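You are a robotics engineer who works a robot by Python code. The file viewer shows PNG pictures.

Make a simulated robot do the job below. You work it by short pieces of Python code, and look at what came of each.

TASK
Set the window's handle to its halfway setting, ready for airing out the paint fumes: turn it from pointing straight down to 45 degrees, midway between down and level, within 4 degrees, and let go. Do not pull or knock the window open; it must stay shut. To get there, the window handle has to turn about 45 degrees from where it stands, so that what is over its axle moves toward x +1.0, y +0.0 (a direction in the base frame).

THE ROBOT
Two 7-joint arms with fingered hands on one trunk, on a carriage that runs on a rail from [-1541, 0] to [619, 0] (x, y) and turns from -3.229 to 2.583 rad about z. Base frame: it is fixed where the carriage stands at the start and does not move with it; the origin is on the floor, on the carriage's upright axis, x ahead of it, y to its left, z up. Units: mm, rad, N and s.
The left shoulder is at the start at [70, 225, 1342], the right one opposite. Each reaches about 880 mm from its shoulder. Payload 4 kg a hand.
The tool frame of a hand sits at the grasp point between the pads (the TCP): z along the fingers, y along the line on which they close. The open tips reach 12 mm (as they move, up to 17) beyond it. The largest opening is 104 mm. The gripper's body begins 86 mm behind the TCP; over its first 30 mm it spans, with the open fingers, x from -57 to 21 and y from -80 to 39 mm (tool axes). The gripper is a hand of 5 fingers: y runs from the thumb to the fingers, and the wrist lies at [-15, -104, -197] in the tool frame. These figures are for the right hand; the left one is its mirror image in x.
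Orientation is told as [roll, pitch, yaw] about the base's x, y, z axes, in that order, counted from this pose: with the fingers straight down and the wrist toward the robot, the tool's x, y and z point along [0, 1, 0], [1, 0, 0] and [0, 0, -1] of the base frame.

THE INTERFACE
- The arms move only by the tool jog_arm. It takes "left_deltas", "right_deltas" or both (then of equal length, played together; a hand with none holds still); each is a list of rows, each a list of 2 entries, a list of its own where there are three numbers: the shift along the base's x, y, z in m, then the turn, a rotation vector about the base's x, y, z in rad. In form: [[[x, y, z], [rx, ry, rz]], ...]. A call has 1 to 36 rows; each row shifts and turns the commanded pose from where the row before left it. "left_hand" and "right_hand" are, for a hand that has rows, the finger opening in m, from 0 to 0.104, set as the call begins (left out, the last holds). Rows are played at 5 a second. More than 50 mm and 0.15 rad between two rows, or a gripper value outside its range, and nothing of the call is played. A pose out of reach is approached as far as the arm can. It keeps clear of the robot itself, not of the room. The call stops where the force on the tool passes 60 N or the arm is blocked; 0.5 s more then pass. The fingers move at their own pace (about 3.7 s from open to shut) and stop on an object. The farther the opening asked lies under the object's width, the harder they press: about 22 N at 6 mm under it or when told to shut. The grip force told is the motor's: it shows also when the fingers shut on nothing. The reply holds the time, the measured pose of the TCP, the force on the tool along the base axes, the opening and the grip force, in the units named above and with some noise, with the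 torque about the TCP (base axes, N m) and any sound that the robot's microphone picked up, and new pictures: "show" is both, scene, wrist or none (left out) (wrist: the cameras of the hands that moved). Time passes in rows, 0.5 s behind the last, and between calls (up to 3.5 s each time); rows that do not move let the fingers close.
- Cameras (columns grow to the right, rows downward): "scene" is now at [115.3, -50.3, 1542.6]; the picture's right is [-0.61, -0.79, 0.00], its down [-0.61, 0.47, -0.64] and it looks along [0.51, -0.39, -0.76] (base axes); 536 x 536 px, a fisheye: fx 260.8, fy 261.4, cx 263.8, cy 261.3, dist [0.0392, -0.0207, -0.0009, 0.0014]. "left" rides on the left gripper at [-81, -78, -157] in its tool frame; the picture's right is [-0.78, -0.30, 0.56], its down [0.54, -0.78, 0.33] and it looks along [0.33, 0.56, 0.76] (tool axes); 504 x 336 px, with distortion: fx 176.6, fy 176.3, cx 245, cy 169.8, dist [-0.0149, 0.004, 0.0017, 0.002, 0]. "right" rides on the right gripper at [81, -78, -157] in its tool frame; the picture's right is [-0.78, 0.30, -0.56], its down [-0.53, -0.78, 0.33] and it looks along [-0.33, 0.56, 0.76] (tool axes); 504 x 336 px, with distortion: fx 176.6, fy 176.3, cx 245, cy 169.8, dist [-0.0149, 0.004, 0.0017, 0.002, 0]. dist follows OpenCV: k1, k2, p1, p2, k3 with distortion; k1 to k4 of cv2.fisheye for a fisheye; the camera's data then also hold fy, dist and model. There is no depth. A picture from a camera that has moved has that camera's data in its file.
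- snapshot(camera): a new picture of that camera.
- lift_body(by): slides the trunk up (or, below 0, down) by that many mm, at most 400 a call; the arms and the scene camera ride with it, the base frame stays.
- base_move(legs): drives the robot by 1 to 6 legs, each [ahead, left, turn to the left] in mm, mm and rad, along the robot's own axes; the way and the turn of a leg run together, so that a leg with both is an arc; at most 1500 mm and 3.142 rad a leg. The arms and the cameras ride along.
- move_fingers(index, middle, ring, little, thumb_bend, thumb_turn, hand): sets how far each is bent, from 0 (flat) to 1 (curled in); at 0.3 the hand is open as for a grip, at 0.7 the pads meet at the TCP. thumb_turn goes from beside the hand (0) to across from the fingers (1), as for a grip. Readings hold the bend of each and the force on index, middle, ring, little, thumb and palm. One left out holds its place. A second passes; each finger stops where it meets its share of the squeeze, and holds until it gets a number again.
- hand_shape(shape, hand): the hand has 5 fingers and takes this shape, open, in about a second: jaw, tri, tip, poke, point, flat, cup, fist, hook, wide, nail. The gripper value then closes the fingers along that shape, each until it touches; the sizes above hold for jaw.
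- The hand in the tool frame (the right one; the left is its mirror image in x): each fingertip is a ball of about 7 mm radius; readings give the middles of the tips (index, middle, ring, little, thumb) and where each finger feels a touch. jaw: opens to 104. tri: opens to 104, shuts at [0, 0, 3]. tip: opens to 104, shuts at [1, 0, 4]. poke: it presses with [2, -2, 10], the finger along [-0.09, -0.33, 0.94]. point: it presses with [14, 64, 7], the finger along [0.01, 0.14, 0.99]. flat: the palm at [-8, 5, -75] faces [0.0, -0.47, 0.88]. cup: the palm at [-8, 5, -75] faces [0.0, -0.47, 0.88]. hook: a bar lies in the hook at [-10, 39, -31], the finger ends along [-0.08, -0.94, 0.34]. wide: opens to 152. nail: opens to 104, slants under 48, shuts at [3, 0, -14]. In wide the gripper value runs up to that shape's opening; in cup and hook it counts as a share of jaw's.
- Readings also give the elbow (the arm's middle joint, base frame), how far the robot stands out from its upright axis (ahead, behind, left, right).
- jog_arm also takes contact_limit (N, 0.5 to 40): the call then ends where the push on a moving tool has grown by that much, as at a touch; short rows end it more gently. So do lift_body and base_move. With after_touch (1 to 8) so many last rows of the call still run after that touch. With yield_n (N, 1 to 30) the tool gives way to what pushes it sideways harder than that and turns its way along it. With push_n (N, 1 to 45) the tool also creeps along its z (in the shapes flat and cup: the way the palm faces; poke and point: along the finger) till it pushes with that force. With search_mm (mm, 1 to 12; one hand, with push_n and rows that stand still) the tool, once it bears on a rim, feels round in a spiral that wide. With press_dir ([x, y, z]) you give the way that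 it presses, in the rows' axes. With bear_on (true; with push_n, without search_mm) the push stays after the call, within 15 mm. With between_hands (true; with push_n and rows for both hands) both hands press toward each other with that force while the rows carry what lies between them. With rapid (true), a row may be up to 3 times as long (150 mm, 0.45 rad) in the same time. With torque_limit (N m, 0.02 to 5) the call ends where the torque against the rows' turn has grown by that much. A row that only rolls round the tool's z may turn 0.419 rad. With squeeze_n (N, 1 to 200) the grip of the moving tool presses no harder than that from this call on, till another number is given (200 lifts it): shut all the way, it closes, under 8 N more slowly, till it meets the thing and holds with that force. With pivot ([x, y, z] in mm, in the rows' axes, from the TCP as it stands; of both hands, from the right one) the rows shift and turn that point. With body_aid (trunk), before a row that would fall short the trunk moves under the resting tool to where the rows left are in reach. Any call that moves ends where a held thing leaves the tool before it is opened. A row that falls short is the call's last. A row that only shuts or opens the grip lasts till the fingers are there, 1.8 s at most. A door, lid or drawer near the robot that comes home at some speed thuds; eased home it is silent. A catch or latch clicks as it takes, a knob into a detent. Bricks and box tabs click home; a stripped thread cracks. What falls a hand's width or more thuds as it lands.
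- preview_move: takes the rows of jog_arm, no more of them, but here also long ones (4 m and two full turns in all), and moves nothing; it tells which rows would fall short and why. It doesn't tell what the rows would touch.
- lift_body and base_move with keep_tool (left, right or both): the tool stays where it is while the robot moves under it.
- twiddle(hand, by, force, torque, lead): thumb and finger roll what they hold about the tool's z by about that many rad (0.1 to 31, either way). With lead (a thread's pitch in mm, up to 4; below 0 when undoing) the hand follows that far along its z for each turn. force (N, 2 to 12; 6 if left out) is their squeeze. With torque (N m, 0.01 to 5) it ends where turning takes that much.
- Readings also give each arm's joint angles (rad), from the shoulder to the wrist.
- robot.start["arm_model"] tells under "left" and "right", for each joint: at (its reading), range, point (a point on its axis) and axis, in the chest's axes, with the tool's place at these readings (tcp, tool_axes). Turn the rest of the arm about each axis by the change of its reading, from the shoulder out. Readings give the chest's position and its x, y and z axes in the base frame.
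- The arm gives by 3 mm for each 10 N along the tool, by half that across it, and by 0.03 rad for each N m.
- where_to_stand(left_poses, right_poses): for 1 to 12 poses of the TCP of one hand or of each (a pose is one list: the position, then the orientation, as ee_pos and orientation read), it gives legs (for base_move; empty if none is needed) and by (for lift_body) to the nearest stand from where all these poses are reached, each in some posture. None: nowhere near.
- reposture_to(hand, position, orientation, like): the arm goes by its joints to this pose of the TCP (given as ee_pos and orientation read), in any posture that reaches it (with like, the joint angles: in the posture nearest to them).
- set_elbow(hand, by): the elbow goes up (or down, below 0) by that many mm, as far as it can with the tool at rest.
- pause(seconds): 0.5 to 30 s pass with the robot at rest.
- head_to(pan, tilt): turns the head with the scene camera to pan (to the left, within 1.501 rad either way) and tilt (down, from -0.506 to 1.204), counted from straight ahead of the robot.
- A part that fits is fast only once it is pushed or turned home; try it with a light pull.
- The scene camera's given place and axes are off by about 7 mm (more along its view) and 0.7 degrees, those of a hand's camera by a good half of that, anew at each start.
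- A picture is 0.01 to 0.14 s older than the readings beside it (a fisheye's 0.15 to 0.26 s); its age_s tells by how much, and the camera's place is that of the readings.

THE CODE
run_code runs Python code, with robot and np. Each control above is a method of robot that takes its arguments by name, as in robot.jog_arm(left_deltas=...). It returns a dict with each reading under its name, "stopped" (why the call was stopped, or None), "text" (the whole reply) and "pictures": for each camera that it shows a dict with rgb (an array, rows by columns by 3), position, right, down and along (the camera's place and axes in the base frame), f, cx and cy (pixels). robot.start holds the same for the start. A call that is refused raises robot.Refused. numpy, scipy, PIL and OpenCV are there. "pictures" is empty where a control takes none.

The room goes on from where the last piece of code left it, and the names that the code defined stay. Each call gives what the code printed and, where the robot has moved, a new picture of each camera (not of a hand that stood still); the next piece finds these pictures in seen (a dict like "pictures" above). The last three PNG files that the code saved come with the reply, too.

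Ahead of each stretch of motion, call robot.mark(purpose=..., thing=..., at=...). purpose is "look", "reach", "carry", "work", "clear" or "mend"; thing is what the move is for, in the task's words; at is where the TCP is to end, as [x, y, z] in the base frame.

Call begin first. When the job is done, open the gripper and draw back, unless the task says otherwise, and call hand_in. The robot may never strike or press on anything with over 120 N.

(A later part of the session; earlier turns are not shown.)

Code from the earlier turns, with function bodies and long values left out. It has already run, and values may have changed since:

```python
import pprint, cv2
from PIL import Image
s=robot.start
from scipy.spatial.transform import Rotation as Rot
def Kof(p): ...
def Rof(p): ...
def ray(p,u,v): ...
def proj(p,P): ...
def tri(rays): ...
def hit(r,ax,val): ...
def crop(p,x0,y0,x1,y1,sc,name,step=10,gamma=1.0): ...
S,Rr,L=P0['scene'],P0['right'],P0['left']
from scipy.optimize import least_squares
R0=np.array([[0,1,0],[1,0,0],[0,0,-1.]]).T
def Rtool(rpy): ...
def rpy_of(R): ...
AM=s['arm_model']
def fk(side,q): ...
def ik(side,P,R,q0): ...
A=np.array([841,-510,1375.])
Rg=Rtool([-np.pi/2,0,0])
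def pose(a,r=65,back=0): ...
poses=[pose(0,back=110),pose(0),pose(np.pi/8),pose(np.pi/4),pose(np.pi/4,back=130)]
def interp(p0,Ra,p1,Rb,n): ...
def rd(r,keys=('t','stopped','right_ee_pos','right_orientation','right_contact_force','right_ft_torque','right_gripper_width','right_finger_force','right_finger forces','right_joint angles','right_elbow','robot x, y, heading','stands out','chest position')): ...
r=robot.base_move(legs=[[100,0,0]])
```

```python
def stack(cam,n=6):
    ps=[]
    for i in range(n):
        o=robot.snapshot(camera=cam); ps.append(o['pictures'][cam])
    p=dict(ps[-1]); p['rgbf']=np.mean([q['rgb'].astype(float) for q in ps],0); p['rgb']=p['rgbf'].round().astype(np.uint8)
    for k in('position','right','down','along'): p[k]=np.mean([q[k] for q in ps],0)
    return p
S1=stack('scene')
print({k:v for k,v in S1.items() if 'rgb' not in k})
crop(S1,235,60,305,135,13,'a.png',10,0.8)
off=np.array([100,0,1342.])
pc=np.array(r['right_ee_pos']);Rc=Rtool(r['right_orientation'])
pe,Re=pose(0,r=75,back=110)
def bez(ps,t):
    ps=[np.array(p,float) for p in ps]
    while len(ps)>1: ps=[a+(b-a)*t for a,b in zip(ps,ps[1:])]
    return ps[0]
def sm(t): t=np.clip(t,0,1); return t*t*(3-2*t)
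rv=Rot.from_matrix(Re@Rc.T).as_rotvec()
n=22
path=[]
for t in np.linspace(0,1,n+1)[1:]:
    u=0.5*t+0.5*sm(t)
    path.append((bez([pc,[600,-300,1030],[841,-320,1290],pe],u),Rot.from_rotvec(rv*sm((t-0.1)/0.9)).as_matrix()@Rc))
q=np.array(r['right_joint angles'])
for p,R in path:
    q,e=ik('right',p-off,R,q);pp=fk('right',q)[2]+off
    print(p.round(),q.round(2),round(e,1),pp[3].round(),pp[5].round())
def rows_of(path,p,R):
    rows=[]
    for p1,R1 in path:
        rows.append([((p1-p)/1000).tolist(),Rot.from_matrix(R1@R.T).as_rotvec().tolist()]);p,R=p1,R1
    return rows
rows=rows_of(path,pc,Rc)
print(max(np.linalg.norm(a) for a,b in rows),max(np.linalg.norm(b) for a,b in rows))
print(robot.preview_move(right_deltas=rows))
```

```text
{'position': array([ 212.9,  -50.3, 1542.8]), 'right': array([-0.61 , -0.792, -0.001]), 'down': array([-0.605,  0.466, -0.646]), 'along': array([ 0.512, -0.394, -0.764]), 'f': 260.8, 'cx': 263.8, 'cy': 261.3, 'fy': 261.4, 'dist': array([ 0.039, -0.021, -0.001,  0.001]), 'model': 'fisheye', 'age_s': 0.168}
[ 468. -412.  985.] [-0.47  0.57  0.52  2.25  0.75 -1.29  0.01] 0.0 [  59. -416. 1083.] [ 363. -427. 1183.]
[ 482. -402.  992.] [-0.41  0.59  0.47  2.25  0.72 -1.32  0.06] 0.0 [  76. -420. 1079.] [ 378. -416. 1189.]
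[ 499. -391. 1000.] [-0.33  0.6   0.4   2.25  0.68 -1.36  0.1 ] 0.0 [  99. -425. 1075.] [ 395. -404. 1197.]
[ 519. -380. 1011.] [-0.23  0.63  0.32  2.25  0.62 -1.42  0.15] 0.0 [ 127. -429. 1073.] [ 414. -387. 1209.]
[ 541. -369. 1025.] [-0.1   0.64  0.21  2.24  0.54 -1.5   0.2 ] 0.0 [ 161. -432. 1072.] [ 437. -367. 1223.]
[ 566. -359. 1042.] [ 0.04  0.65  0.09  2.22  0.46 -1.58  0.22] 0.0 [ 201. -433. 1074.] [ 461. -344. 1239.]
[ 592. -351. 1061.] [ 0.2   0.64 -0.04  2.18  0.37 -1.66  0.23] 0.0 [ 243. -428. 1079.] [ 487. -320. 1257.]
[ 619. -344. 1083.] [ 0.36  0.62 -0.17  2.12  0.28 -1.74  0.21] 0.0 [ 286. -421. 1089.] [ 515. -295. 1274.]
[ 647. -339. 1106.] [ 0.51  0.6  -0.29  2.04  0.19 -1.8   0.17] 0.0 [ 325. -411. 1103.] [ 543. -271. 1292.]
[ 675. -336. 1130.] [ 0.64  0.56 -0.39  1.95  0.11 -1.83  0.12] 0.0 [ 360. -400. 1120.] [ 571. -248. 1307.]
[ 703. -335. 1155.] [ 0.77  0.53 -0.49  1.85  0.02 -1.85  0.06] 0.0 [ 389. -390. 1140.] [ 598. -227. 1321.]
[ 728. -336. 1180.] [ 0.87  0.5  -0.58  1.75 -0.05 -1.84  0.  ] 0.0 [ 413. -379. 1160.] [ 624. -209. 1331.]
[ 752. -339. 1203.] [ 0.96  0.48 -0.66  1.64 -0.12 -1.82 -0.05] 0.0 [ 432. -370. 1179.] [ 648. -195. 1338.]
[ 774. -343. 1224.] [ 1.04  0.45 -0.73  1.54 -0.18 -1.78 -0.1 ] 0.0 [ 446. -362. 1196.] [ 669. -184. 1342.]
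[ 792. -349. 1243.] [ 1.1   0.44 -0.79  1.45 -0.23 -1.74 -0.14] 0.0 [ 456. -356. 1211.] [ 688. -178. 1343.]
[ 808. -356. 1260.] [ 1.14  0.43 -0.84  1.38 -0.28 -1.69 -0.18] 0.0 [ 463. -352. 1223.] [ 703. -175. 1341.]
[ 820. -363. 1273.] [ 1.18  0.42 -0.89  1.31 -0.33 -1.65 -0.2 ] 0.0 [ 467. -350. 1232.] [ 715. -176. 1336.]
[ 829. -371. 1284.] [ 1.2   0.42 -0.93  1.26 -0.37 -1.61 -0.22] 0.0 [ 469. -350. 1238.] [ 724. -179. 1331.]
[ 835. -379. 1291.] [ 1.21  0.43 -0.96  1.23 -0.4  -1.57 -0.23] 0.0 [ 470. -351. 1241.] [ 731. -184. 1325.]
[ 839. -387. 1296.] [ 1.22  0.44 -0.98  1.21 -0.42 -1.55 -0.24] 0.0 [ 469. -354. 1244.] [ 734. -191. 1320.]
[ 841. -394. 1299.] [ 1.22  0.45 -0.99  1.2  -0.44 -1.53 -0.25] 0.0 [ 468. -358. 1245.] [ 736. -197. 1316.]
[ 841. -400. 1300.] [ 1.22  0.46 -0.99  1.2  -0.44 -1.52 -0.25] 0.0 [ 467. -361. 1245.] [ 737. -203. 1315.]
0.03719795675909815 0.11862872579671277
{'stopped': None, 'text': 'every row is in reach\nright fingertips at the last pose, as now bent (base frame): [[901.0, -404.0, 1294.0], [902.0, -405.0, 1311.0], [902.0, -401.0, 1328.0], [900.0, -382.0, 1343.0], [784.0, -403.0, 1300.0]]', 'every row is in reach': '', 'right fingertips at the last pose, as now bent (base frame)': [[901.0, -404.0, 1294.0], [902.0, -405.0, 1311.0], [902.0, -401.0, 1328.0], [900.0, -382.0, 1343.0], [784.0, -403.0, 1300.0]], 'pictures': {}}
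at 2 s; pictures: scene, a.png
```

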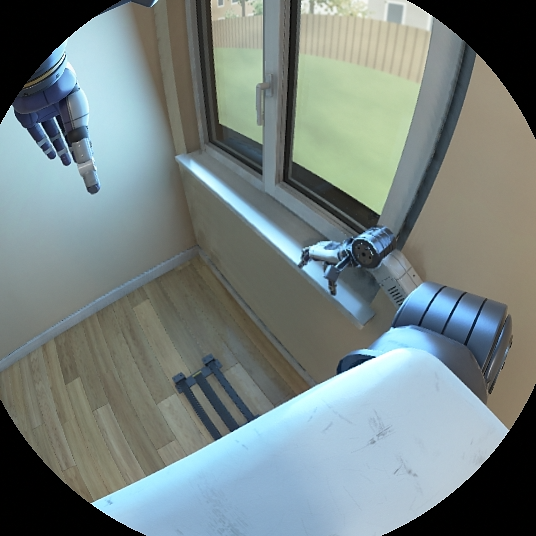

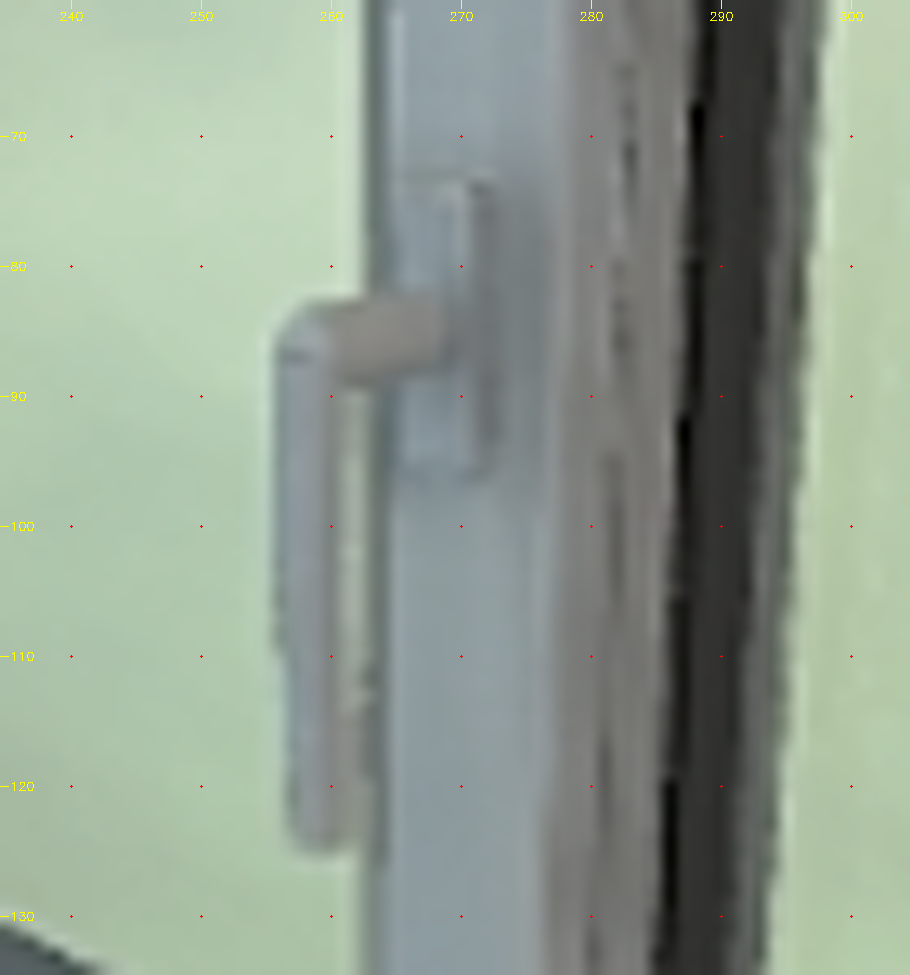

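```python
def mk(c1,c2,t0,n=22):
    path=[]
    for t in np.linspace(0,1,n+1)[1:]:
        u=0.5*t+0.5*sm(t)
        w=np.clip((t-t0)/(1-t0),0,1)
        path.append((bez([pc,c1,c2,pe],u),Rot.from_rotvec(rv*(0.7*sm(w)+0.3*w)).as_matrix()@Rc))
    return path
for c1,c2,t0 in[([650,-400,990],[841,-330,1230],0.2),([650,-330,990],[841,-330,1230],0.2),([680,-380,1000],[841,-350,1200],0.25),([620,-400,1020],[830,-340,1250],0.15),([560,-280,985],[841,-320,1200],0.25)]:
    path=mk(c1,c2,t0);q=np.array(r['right_joint angles']);E=[]
    for p,R in path:
        q,e=ik('right',p-off,R,q);pp=fk('right',q)[2]+off;E.append(pp[3])
    E=np.array(E);print(c1,c2,E[:,1].round()[::2],E[:,0].round()[::2],q.round(2))
print(tri([ray(S,205+430/12-.5,55+755/12-.5),ray(S1,259.2,125.3)]))
R1=seen['right'] if 'right' in seen else robot.snapshot(camera='right')['pictures']['right']
crop(S1,330,200,450,350,7,'a.png',10,0.8)
crop(Rr,190,220,350,320,6,'b.png',10,0.7)
```

```text
[650, -400, 990] [841, -330, 1230] [-419. -430. -439. -440. -427. -405. -381. -362. -351. -349. -355.] [ 61. 104. 161. 229. 302. 367. 415. 446. 462. 468. 467.] [ 1.2   0.45 -0.96  1.2  -0.47 -1.51 -0.27]
[650, -330, 990] [841, -330, 1230] [-417. -424. -428. -424. -410. -390. -370. -355. -347. -348. -355.] [ 62. 106. 166. 238. 312. 375. 421. 449. 463. 468. 467.] [ 1.2   0.45 -0.96  1.2  -0.47 -1.51 -0.26]
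[680, -380, 1000] [841, -350, 1200] [-419. -431. -437. -435. -423. -403. -382. -364. -353. -352. -356.] [ 64. 112. 173. 241. 310. 370. 415. 444. 460. 466. 467.] [ 1.21  0.45 -0.97  1.2  -0.46 -1.51 -0.26]
[620, -400, 1020] [830, -340, 1250] [-419. -432. -445. -449. -436. -414. -390. -370. -358. -354. -357.] [ 60.  99. 154. 224. 300. 365. 413. 443. 460. 466. 467.] [ 1.21  0.45 -0.97  1.2  -0.46 -1.51 -0.26]
[560, -280, 985] [841, -320, 1200] [-413. -415. -417. -416. -406. -389. -371. -356. -348. -348. -355.] [ 55.  85. 135. 203. 282. 354. 408. 442. 460. 467. 467.] [ 1.21  0.45 -0.97  1.2  -0.46 -1.51 -0.26]
(array([ 810.77 , -493.509, 1267.721]), [0.7, 0.7])
at 2 s; pictures: a.png, b.png
```

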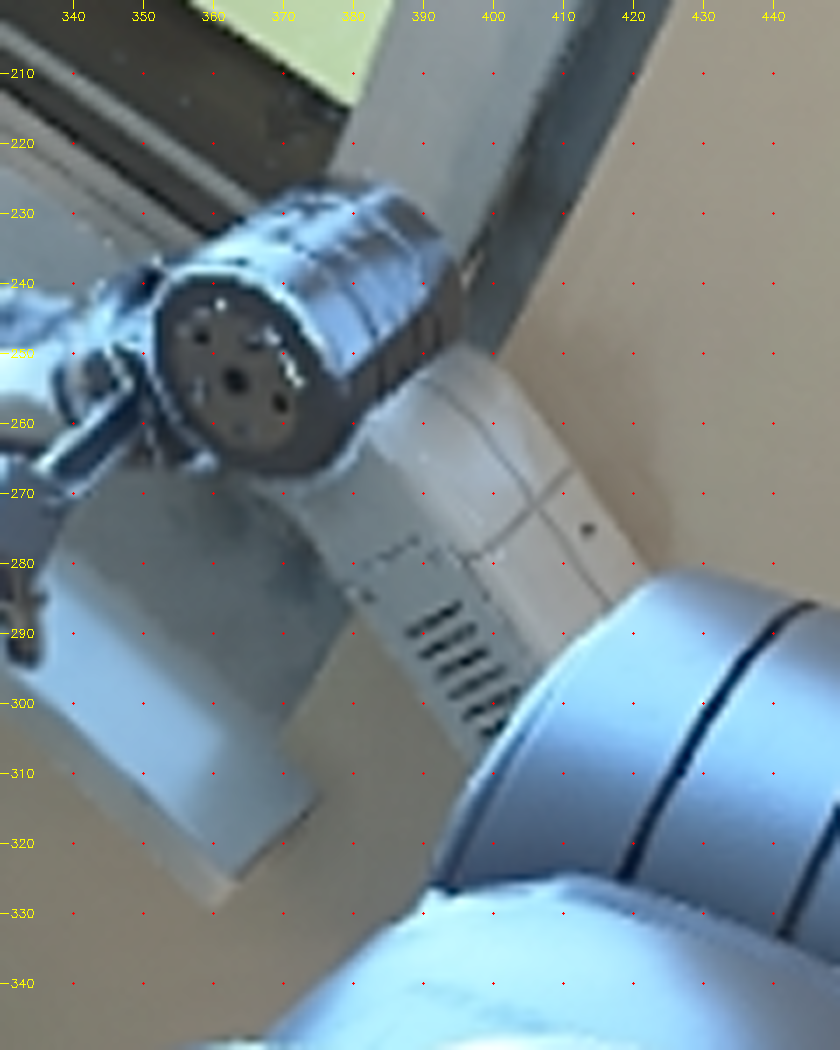

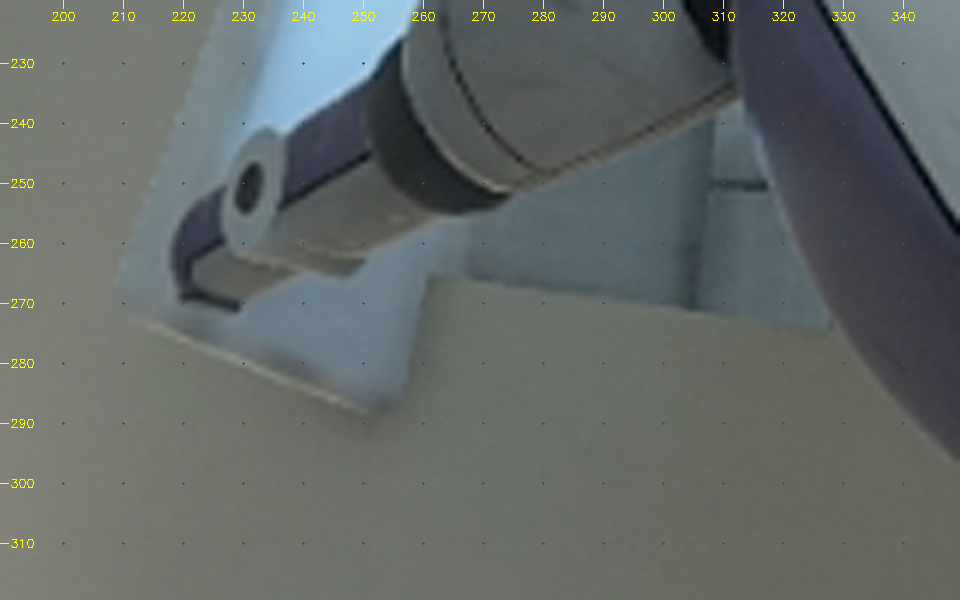

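```python
pe=np.array([836.,-400,1300])
path=mk([560,-280,990],[836,-320,1200],0.25,n=20)
rows=rows_of(path,pc,Rc)
print(max(np.linalg.norm(a) for a,b in rows),max(np.linalg.norm(b) for a,b in rows))
assert robot.preview_move(right_deltas=rows)['text'].startswith('every row')
robot.mark(purpose="reach",thing="window handle",at=pe.tolist())
r=robot.jog_arm(right_deltas=rows[:6]);rd(r)
done=6
if r['stopped'] is None and r['right_elbow'][1]>-424:
    r=robot.jog_arm(right_deltas=rows[6:]);rd(r);done=20
```

```text
0.03940176917180054 0.14111889821494883
t 3.6
stopped None
right_ee_pos [564.5, -348.1, 1021.3]
right_orientation [-0.045, 0.001, -0.001]
right_contact_force [0.3, -0.5, 0.0]
right_ft_torque [0.01, -0.04, -0.02]
right_gripper_width 103.6
right_finger_force 0.0
right_finger forces [0.0, 0.0, 0.0, 0.0, 0.1, 0.1]
right_joint angles [-0.002, 0.625, 0.113, 2.183, 0.527, -1.508, 0.241]
right_elbow [191.1, -423.5, 1066.4]
robot x, y, heading [102.0, -0.6, -0.001]
stands out [739.0, 1861.0, 328.0, 500.0]
chest position [98.7, 0.1, 1341.4]
t 6.8
stopped None
right_ee_pos [838.0, -401.5, 1300.3]
right_orientation [-1.569, 0.004, -0.002]
right_contact_force [-0.2, 0.3, -1.1]
right_ft_torque [0.0, 0.0, -0.03]
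right_gripper_width 103.6
right_finger_force 0.1
right_finger forces [0.1, 0.0, 0.1, 0.0, 0.0, 0.0]
right_joint angles [1.223, 0.468, -0.998, 1.21, -0.433, -1.522, -0.253]
right_elbow [467.0, -360.7, 1248.9]
robot x, y, heading [102.1, -0.6, -0.001]
stands out [815.0, 1861.0, 328.0, 444.0]
chest position [100.7, -0.0, 1341.6]
at 7 s; pictures: scene, right
```

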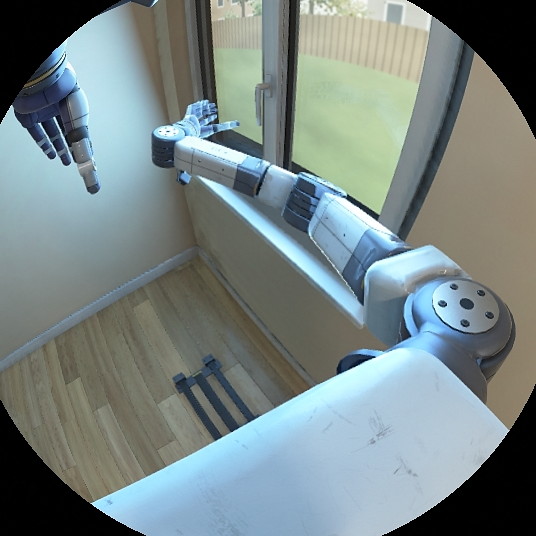

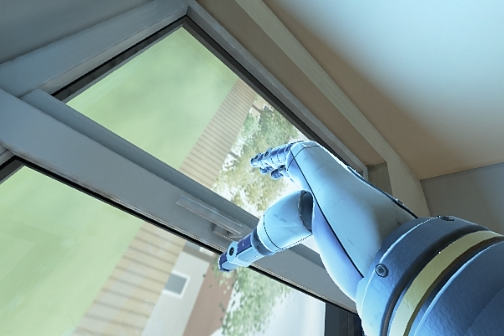

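```python
S2=stack('scene');H2=stack('right',8)
print({k:v for k,v in H2.items() if 'rgb' not in k})
def crop2(p,x0,y0,x1,y1,sc,name,lo,hi,step=10):
    q=dict(p);q['rgb']=np.clip((p.get('rgbf',p['rgb'])-lo)/(hi-lo)*255,0,255).astype(np.uint8);return crop(q,x0,y0,x1,y1,sc,name,step)
crop2(H2,165,180,275,260,11,'a.png',30,150)
crop2(S2,235,60,305,135,13,'b.png',60,220)
# view rectified onto a plane y=const
def rect(p,y,x0,x1,z0,z1,sc,name,lo=0,hi=255,step=20):
    xs=np.arange(x1,x0,-1/sc);zs=np.arange(z1,z0,-1/sc)
    X,Z=np.meshgrid(xs,zs);uv=proj(p,np.stack([X.ravel(),np.full(X.size,y),Z.ravel()],1)).astype(np.float32)
    im=cv2.remap(p.get('rgbf',p['rgb']).astype(np.float32),uv[:,0].reshape(X.shape),uv[:,1].reshape(X.shape),cv2.INTER_CUBIC)
    raw=im.copy()
    im=np.clip((im-lo)/(hi-lo)*255,0,255).astype(np.uint8)
    for x in range((int(x0)//step+1)*step,int(x1),step):
        cv2.putText(im,str(x),(int((x1-x)*sc)-12,14),0,.4,(255,255,0),1)
        for z in range((int(z0)//step+1)*step,int(z1),step): cv2.circle(im,(int((x1-x)*sc),int((z1-z)*sc)),1,(255,0,0),-1)
    for z in range((int(z0)//step+1)*step,int(z1),step): cv2.putText(im,str(z),(2,int((z1-z)*sc)+4),0,.4,(255,255,0),1)
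    if name: Image.fromarray(im).save(name)
    return raw,im
_=rect(H2,-510,760,920,1200,1420,4.5,'c.png',30,150)
```

```text
{'position': array([ 761.7, -243.8, 1221. ]), 'right': array([0.299, 0.555, 0.776]), 'down': array([-0.776, -0.331,  0.536]), 'along': array([ 0.555, -0.763,  0.332]), 'f': 176.6, 'cx': 245.0, 'cy': 169.8, 'fy': 176.3, 'dist': array([-0.015,  0.004,  0.002,  0.002,  0.   ]), 'model': 'radial', 'age_s': 0.113}
at 7 s; pictures: a.png, b.png, c.png
```

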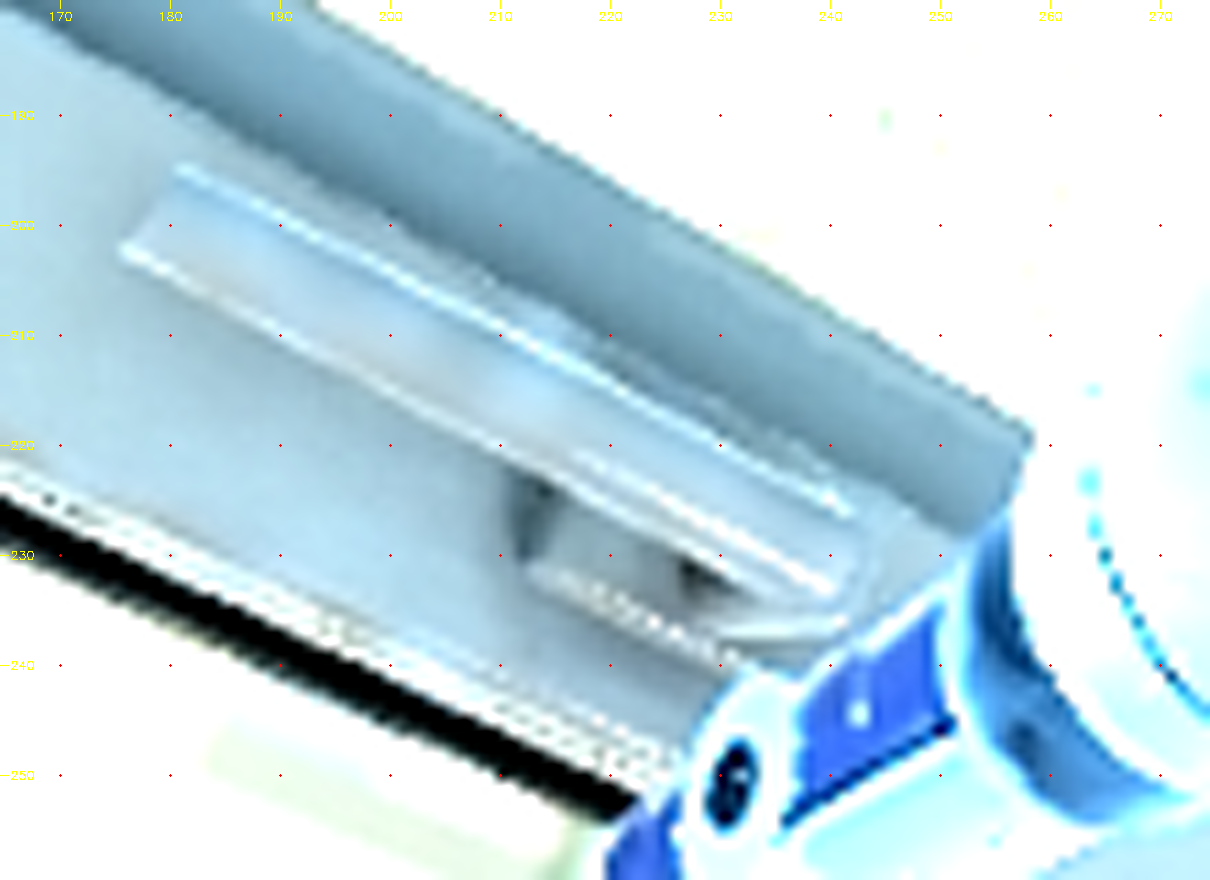

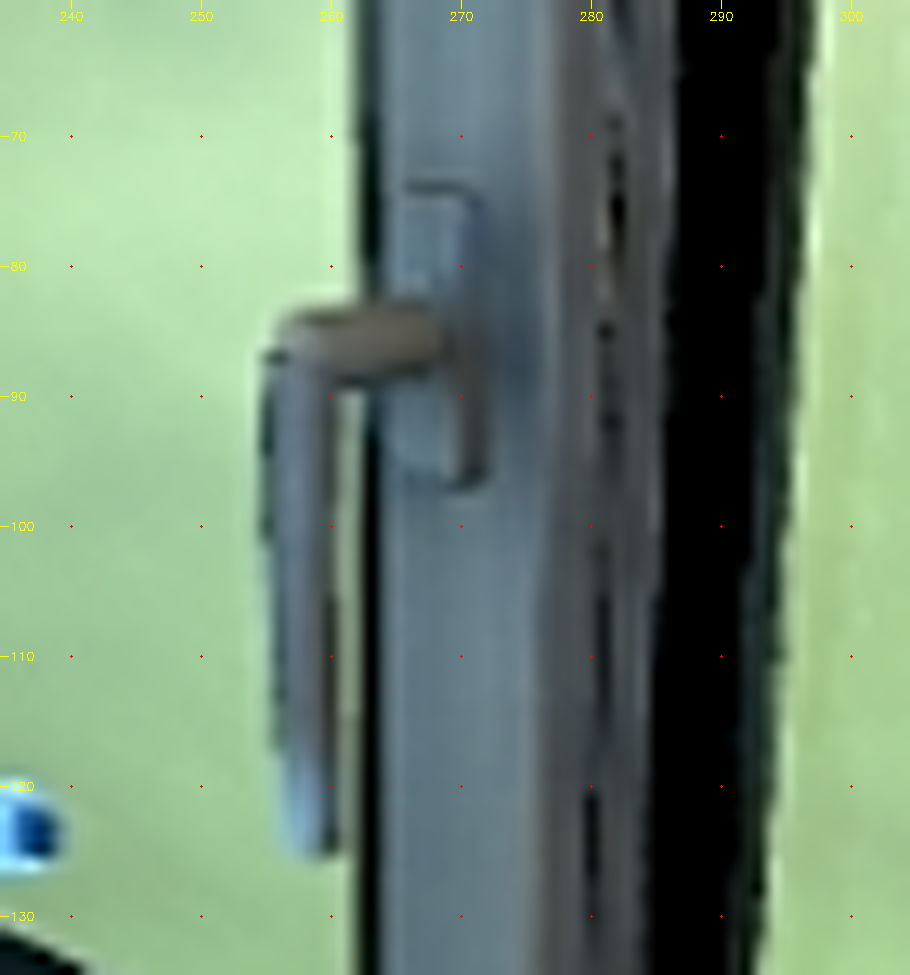

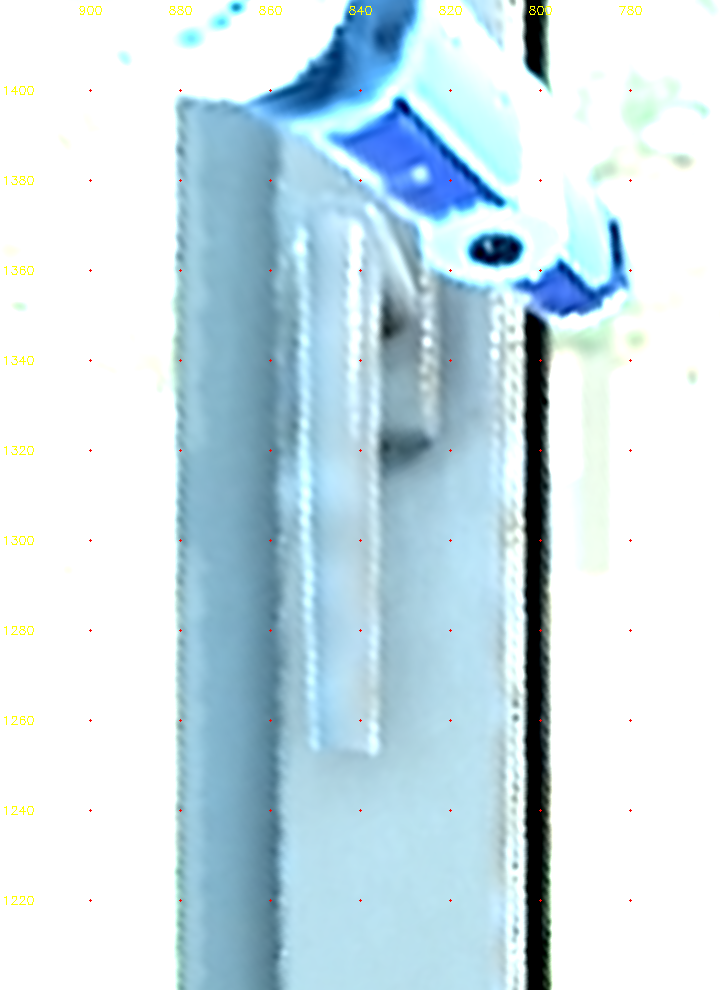

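```python
print('tip',tri([ray(S2,258.5,125.5),ray(H2,177.5,198.3)]))
print('top',tri([ray(S2,257.3,86.8),ray(H2,241,230.5)]))
print('rose low corner',tri([ray(S2,269.5,96.8),ray(H2,212.8,231)]))
def tips(r):
    return np.array(r['right_ee_pos'])+np.array(r['right_fingertips'])@Rtool(r['right_orientation']).T
def overlay(p,box,sc,name,P,lo=0,hi=255,rad=None):
    im=crop2(p,*box,sc,name,lo,hi)
    for Pi,(u,v) in zip(P,proj(p,P)):
        c=(int((u-box[0]+.5)*sc),int((v-box[1]+.5)*sc))
        cv2.circle(im,c,2,(255,0,255),-1)
        if rad: cv2.circle(im,c,int(rad*p['f']/np.linalg.norm(Pi-p['position'])*sc),(255,0,255),1)
    Image.fromarray(im).save(name)
overlay(S2,(180,90,250,145),14,'a.png',tips(r),rad=7)
overlay(H2,(200,135,320,285),7,'b.png',tips(r),rad=7)
```

```text
tip (array([ 844.455, -515.069, 1252.709]), [0.2, 0.2])
top (array([ 847.94 , -515.573, 1373.987]), [0.6, 0.6])
rose low corner (array([ 834.692, -550.095, 1339.891]), [1.3, 1.3])
at 7 s; pictures: a.png, b.png
```

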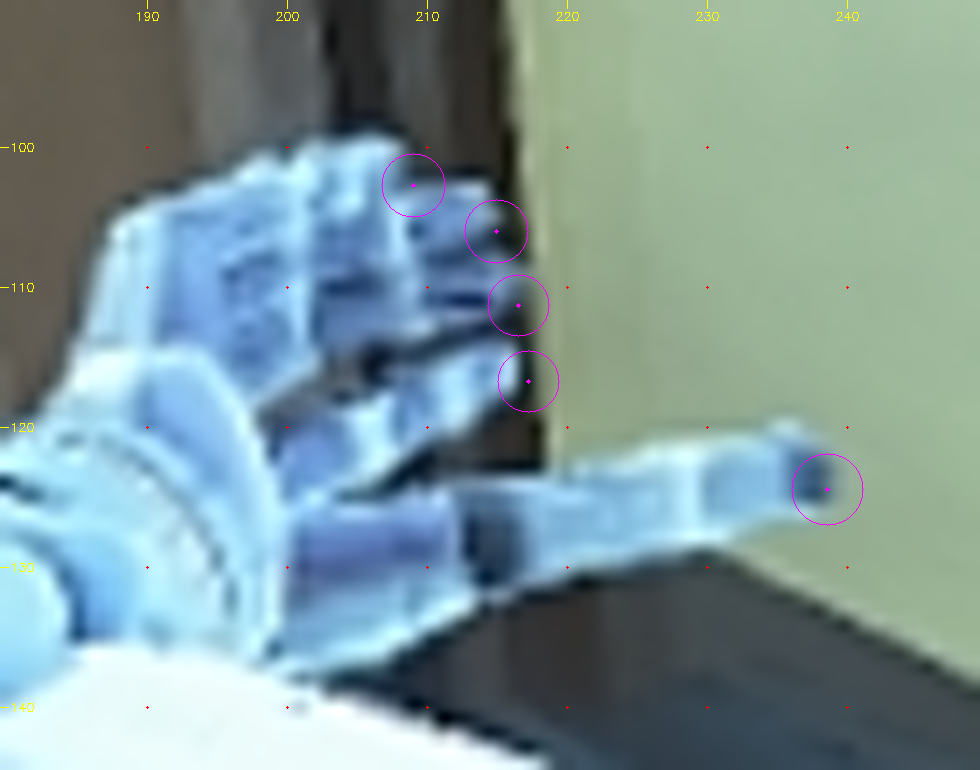

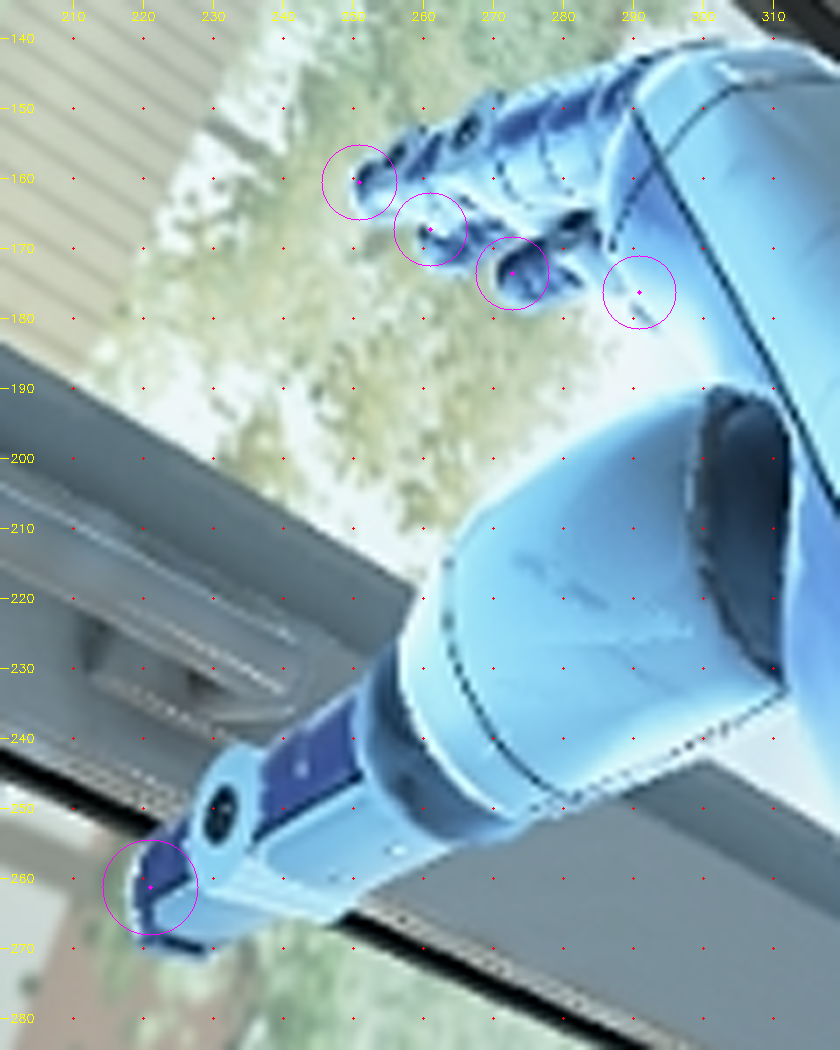

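```python
pc=np.array(r['right_ee_pos']);Rc=Rtool(r['right_orientation'])
G=np.array([846.,-516,1289])
path=[]
rv=Rot.from_matrix(Rg@Rc.T).as_rotvec()
for t in np.linspace(0,1,9)[1:]:
    u=sm(t)*0.7+0.3*t; w=sm(t*1.5)
    path.append((pc+(G-pc)*np.array([w,u,w]),Rot.from_rotvec(rv*w).as_matrix()@Rc))
robot.mark(purpose="reach",thing="window handle",at=G.tolist())
r=robot.jog_arm(right_deltas=rows_of(path,pc,Rc),right_hand=0.056);rd(r);print(r['right_fingertips'])
S3=stack('scene');H3=stack('right',8)
print({k:v for k,v in H3.items() if 'rgb' not in k})
overlay(H3,(170,140,330,270),7,'a.png',np.array([[844.5,-515,1252.7],[848,-515.6,1374]]),20,190)
overlay(S3,(220,65,300,145),12,'b.png',tips(r),rad=7)
_=rect(H3,-510,760,920,1200,1420,4.5,'c.png',30,150)
```

```text
t 8.8
stopped None
right_ee_pos [844.3, -514.6, 1287.8]
right_orientation [-1.574, -0.003, -0.001]
right_contact_force [0.3, -0.4, 0.2]
right_ft_torque [0.01, 0.02, -0.01]
right_gripper_width 54.6
right_finger_force 0.0
right_finger forces [0.1, 0.0, 0.1, 0.0, 0.1, 0.0]
right_joint angles [1.203, 0.63, -0.967, 1.124, -0.386, -1.29, -0.201]
right_elbow [441.4, -412.3, 1248.4]
robot x, y, heading [102.1, -0.6, -0.001]
stands out [813.0, 1861.0, 328.0, 530.0]
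chest position [100.6, -0.0, 1341.2]
[[6.5, 34.5, 4.3], [-10.9, 34.8, 4.3], [-27.2, 36.4, -0.5], [-42.6, 37.5, -12.3], [0.2, -35.6, 2.0]]
{'position': array([ 767.8, -358.6, 1207.2]), 'right': array([0.294, 0.559, 0.775]), 'down': array([-0.778, -0.33 ,  0.534]), 'along': array([ 0.554, -0.76 ,  0.338]), 'f': 176.6, 'cx': 245.0, 'cy': 169.8, 'fy': 176.3, 'dist': array([-0.015,  0.004,  0.002,  0.002,  0.   ]), 'model': 'radial', 'age_s': 0.112}
at 9 s; pictures: scene, right, a.png, b.png, c.png
```

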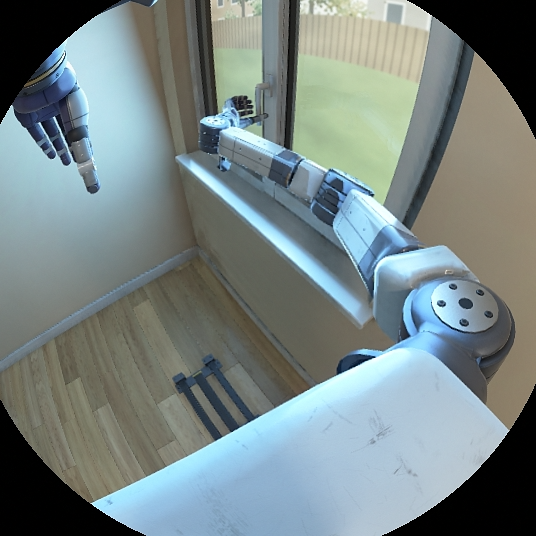

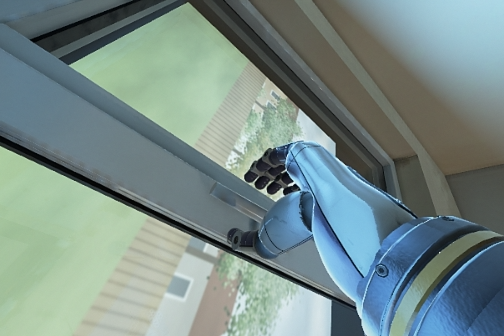

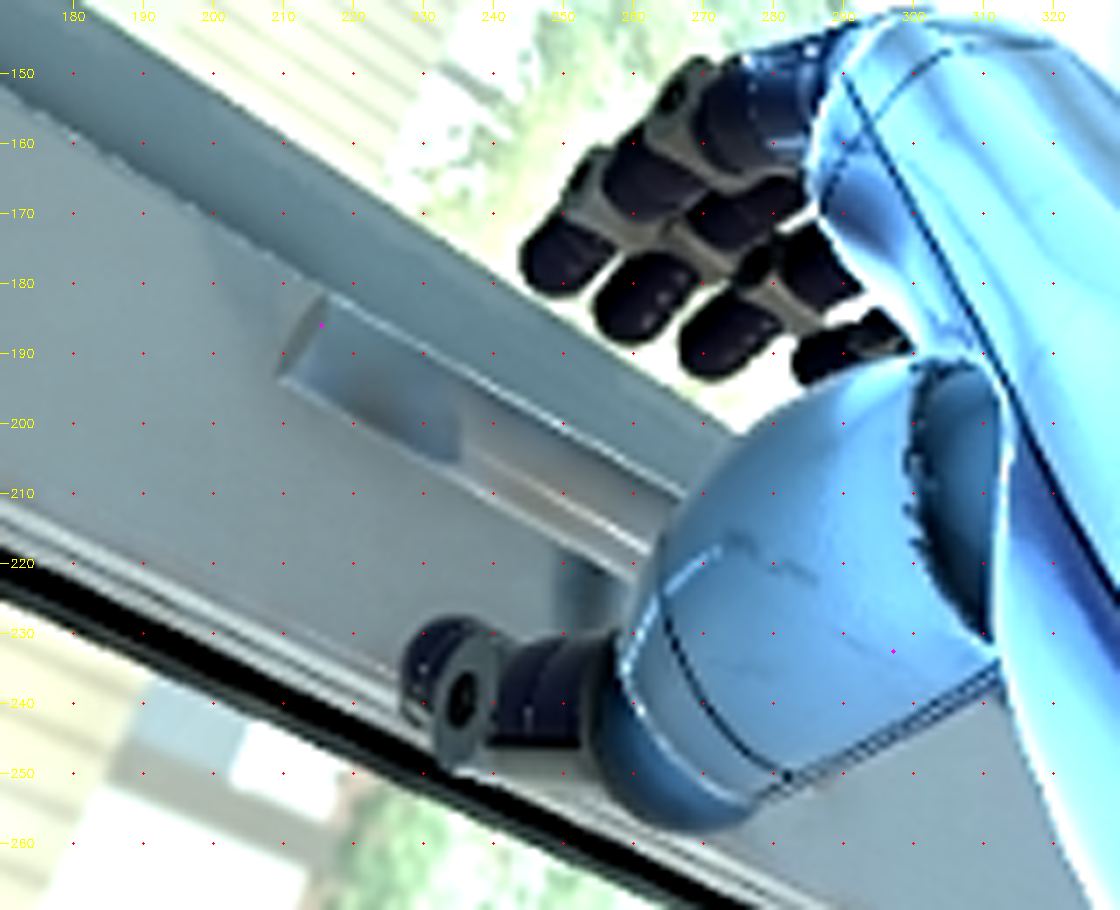

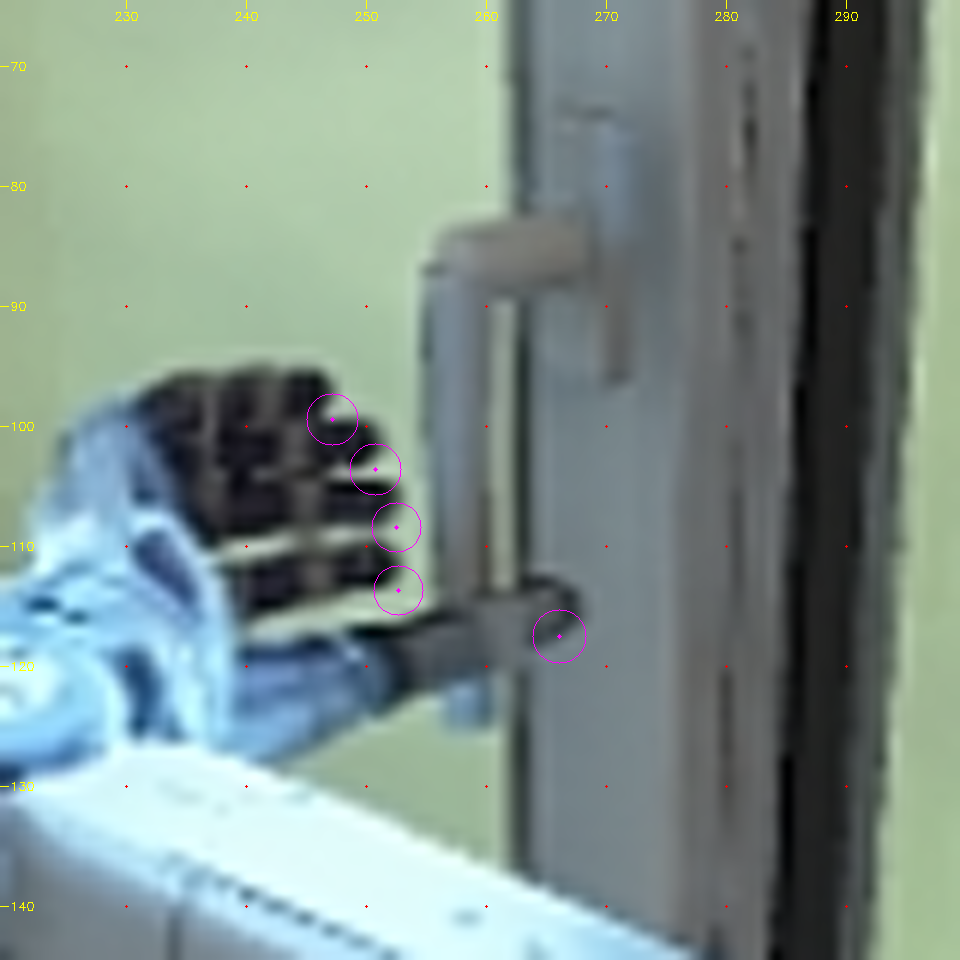

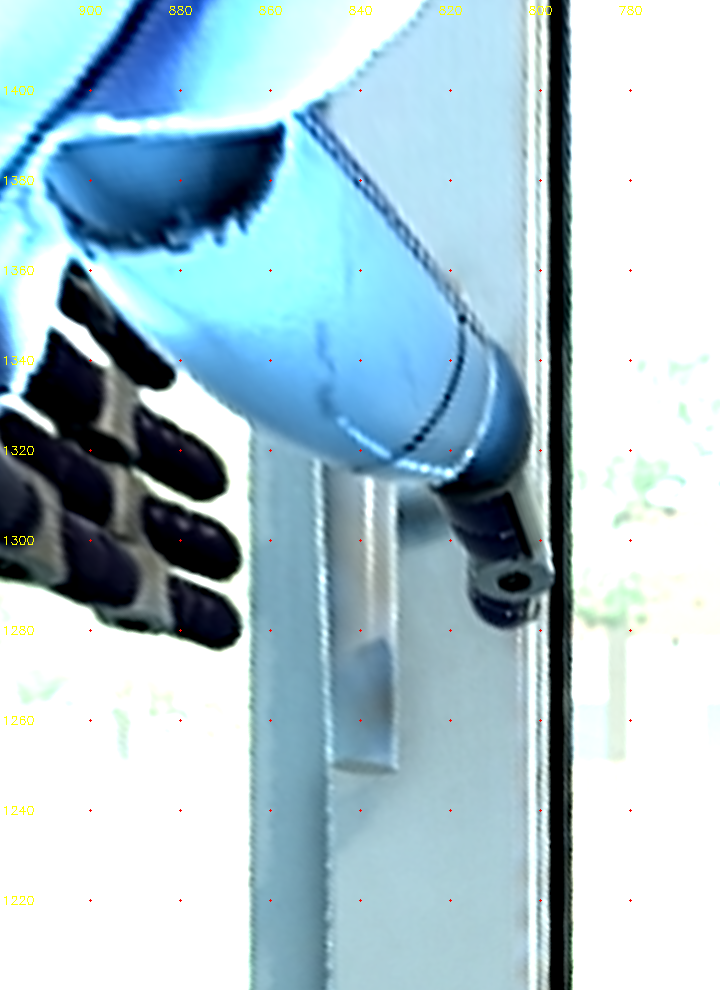

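```python
print('tip c1',tri([ray(H2,180.5,194.7),ray(H3,216.5,181.5)]))
print('tip c2',tri([ray(H2,175.6,202),ray(H3,209.8,193)]))
print('tips in H3',proj(H3,tips(r)), tips(r))
for du,dv in[(0,0),(1.2,1.8)]:
    print(du,dv)
    print(' tip',tri([ray(S3,258.5+du,125.3+dv),ray(H2,177.5,198.3),ray(H3,212.3,187.3)]))
    print(' top',tri([ray(S3,257.3+du,86.8+dv),ray(H2,241,230.5)]))
    print(' neck',hit(ray(S3,258.5+du,86.3+dv),0,846),hit(ray(S3,267+du,85.2+dv),0,846))
    print(' rose',hit(ray(S3,267.5+du,74+dv),0,846),hit(ray(S3,267.3+du,96.3+dv),0,846))
for y in(-514,-518,-522): print(y,hit(ray(H2,241.7,226),1,y),hit(ray(H2,240.2,233.3),1,y),hit(ray(H2,215,212.3),1,y),hit(ray(H3,260,206.2),1,y),hit(ray(H2,215,223.5),1,y),hit(ray(H3,255,219.7),1,y))
crop2(H3,200,170,275,235,14,'a.png',30,170)
```

```text
tip c1 (array([ 855.793, -527.436, 1255.427]), [0.2, 0.2])
tip c2 (array([ 843.736, -534.659, 1255.811]), [0.4, 0.4])
tips in H3 [[245.383 175.009]
 [256.561 182.332]
 [269.27  186.963]
 [285.202 190.084]
 [230.383 235.33 ]] [[ 878.815 -518.955 1281.417]
 [ 879.063 -518.9   1298.818]
 [ 880.619 -514.049 1315.107]
 [ 881.685 -502.201 1330.473]
 [ 808.699 -516.565 1287.5  ]]
0 0
 tip (array([ 844.041, -516.184, 1252.187]), [1.0, 1.2, 2.1])
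 top (array([ 847.763, -515.371, 1373.729]), [0.4, 0.4])
 neck [ 846.    -517.923 1375.448] [ 846.    -548.455 1374.874]
 rose [ 846.    -550.046 1409.258] [ 846.    -549.81  1339.798]
1.2 1.8
 tip (array([ 842.212, -515.724, 1250.365]), [3.5, 3.5, 0.4])
 top (array([ 845.401, -514.908, 1370.666]), [2.6, 2.6])
 neck [ 846.    -522.104 1369.375] [ 846.    -552.927 1368.699]
 rose [ 846.    -554.449 1403.3  ] [ 846.    -554.388 1333.365]
-514 [ 854.55  -514.    1371.174] [ 842.168 -514.    1372.774] [ 853.088 -514.    1315.97 ] [ 851.173 -514.    1309.537] [ 837.135 -514.    1323.468] [ 834.153 -514.    1307.994]
-518 [ 855.925 -518.    1373.398] [ 843.359 -518.    1375.021] [ 854.441 -518.    1317.376] [ 853.319 -518.    1312.172] [ 838.252 -518.    1324.984] [ 835.861 -518.    1310.588]
-522 [ 857.3   -522.    1375.621] [ 844.55  -522.    1377.268] [ 855.794 -522.    1318.782] [ 855.465 -522.    1314.806] [ 839.369 -522.    1326.501] [ 837.569 -522.    1313.182]
at 9 s; pictures: a.png
```

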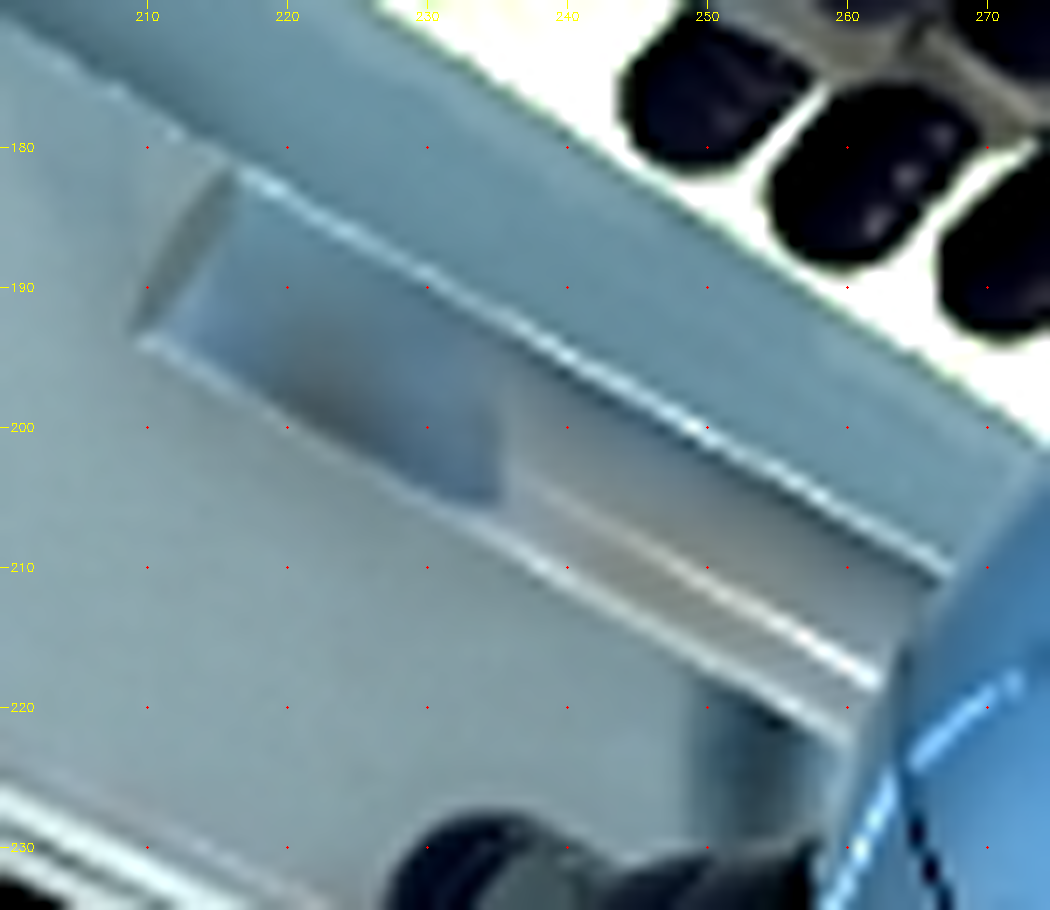

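```python
robot.mark(purpose="reach",thing="window handle",at=[845,-520,1288])
Z=[[0,0,0],[0,0,0]]
r=robot.jog_arm(right_deltas=[[[0.0003,-0.003,0],[0,0,0]],[[0.0003,-0.0025,0],[0,0,0]]]+[Z]*7,right_hand=0.0)
print(r['text'])
S4=stack('scene');H4=stack('right',6)
overlay(H4,(170,140,330,270),7,'a.png',tips(r),20,190)
overlay(S4,(220,65,300,145),12,'b.png',tips(r),rad=7)
```

```text
t: 11.1
left_ee_pos: [547.9, -44.1, 1411.2]
left_orientation: [0.0, 0.001, 0.0]
left_contact_force: [0.9, -0.4, -0.4]
left_mean force: [-0.03, 0.02, 0.1]
left_ft_torque: [0.0, -0.01, 0.0]
left_gripper_width: 103.7
left_finger_force: 0.0
left_shape: jaw
left_bend: [0.3, 0.3, 0.3, 0.3, 0.3, 0.97]
left_finger forces: [0.0, 0.1, 0.1, 0.0, 0.1, 0.0]
left_fingertips: [[-5.9, 58.1, 3.0], [11.3, 58.6, 4.2], [27.1, 60.7, 0.5], [43.2, 57.6, -19.7], [0.2, -59.1, 1.3]]
left_joint angles: [1.983, 0.171, -1.161, 1.726, 1.386, -1.963, 1.47]
left_elbow: [477.7, 264.7, 1484.4]
right_ee_pos: [845.9, -520.3, 1288.8]
right_orientation: [-1.574, 0.001, 0.001]
right_contact_force: [0.4, -0.8, 0.0]
right_mean force: [0.8, 0.02, -0.03]
right_ft_torque: [0.01, 0.08, 0.01]
right_gripper_width: 10.7
right_finger_force: 21.9
right_shape: jaw
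right_bend: [0.68, 0.67, 0.67, 0.71, 0.64, 1.0]
right_finger forces: [9.0, 6.1, 3.1, 0.1, 17.5, 0.0]
right_fingertips: [[6.2, 11.0, 4.9], [-11.9, 11.4, 4.1], [-26.9, 12.2, -0.4], [-43.2, 7.4, -12.2], [-0.4, -14.8, 3.2]]
right_touch: [[5.7, 5.7, 2.5], [-11.4, 5.1, 3.2], [-27.2, 6.7, 1.5], -, [0.0, -9.2, 2.2]]
right_joint angles: [1.204, 0.634, -0.965, 1.11, -0.384, -1.274, -0.201]
right_elbow: [436.2, -413.0, 1251.7]
right joints allow a turn about the tool's z of: [1.222, -1.047]
trunk travel left (down, up): [-837.0, 103.0]
robot x, y, heading: [102.0, -0.6, -0.001]
stands out: [798.0, 1861.0, 328.0, 535.0]
chest position: [101.0, 0.2, 1341.2]
chest axes: [[1.0, -0.0001, -0.0003], [0.0001, 1.0, 0.0], [0.0003, 0.0, 1.0]]
head pan, tilt: [-0.656, 0.869]
at 11 s; pictures: scene, right, a.png, b.png
```

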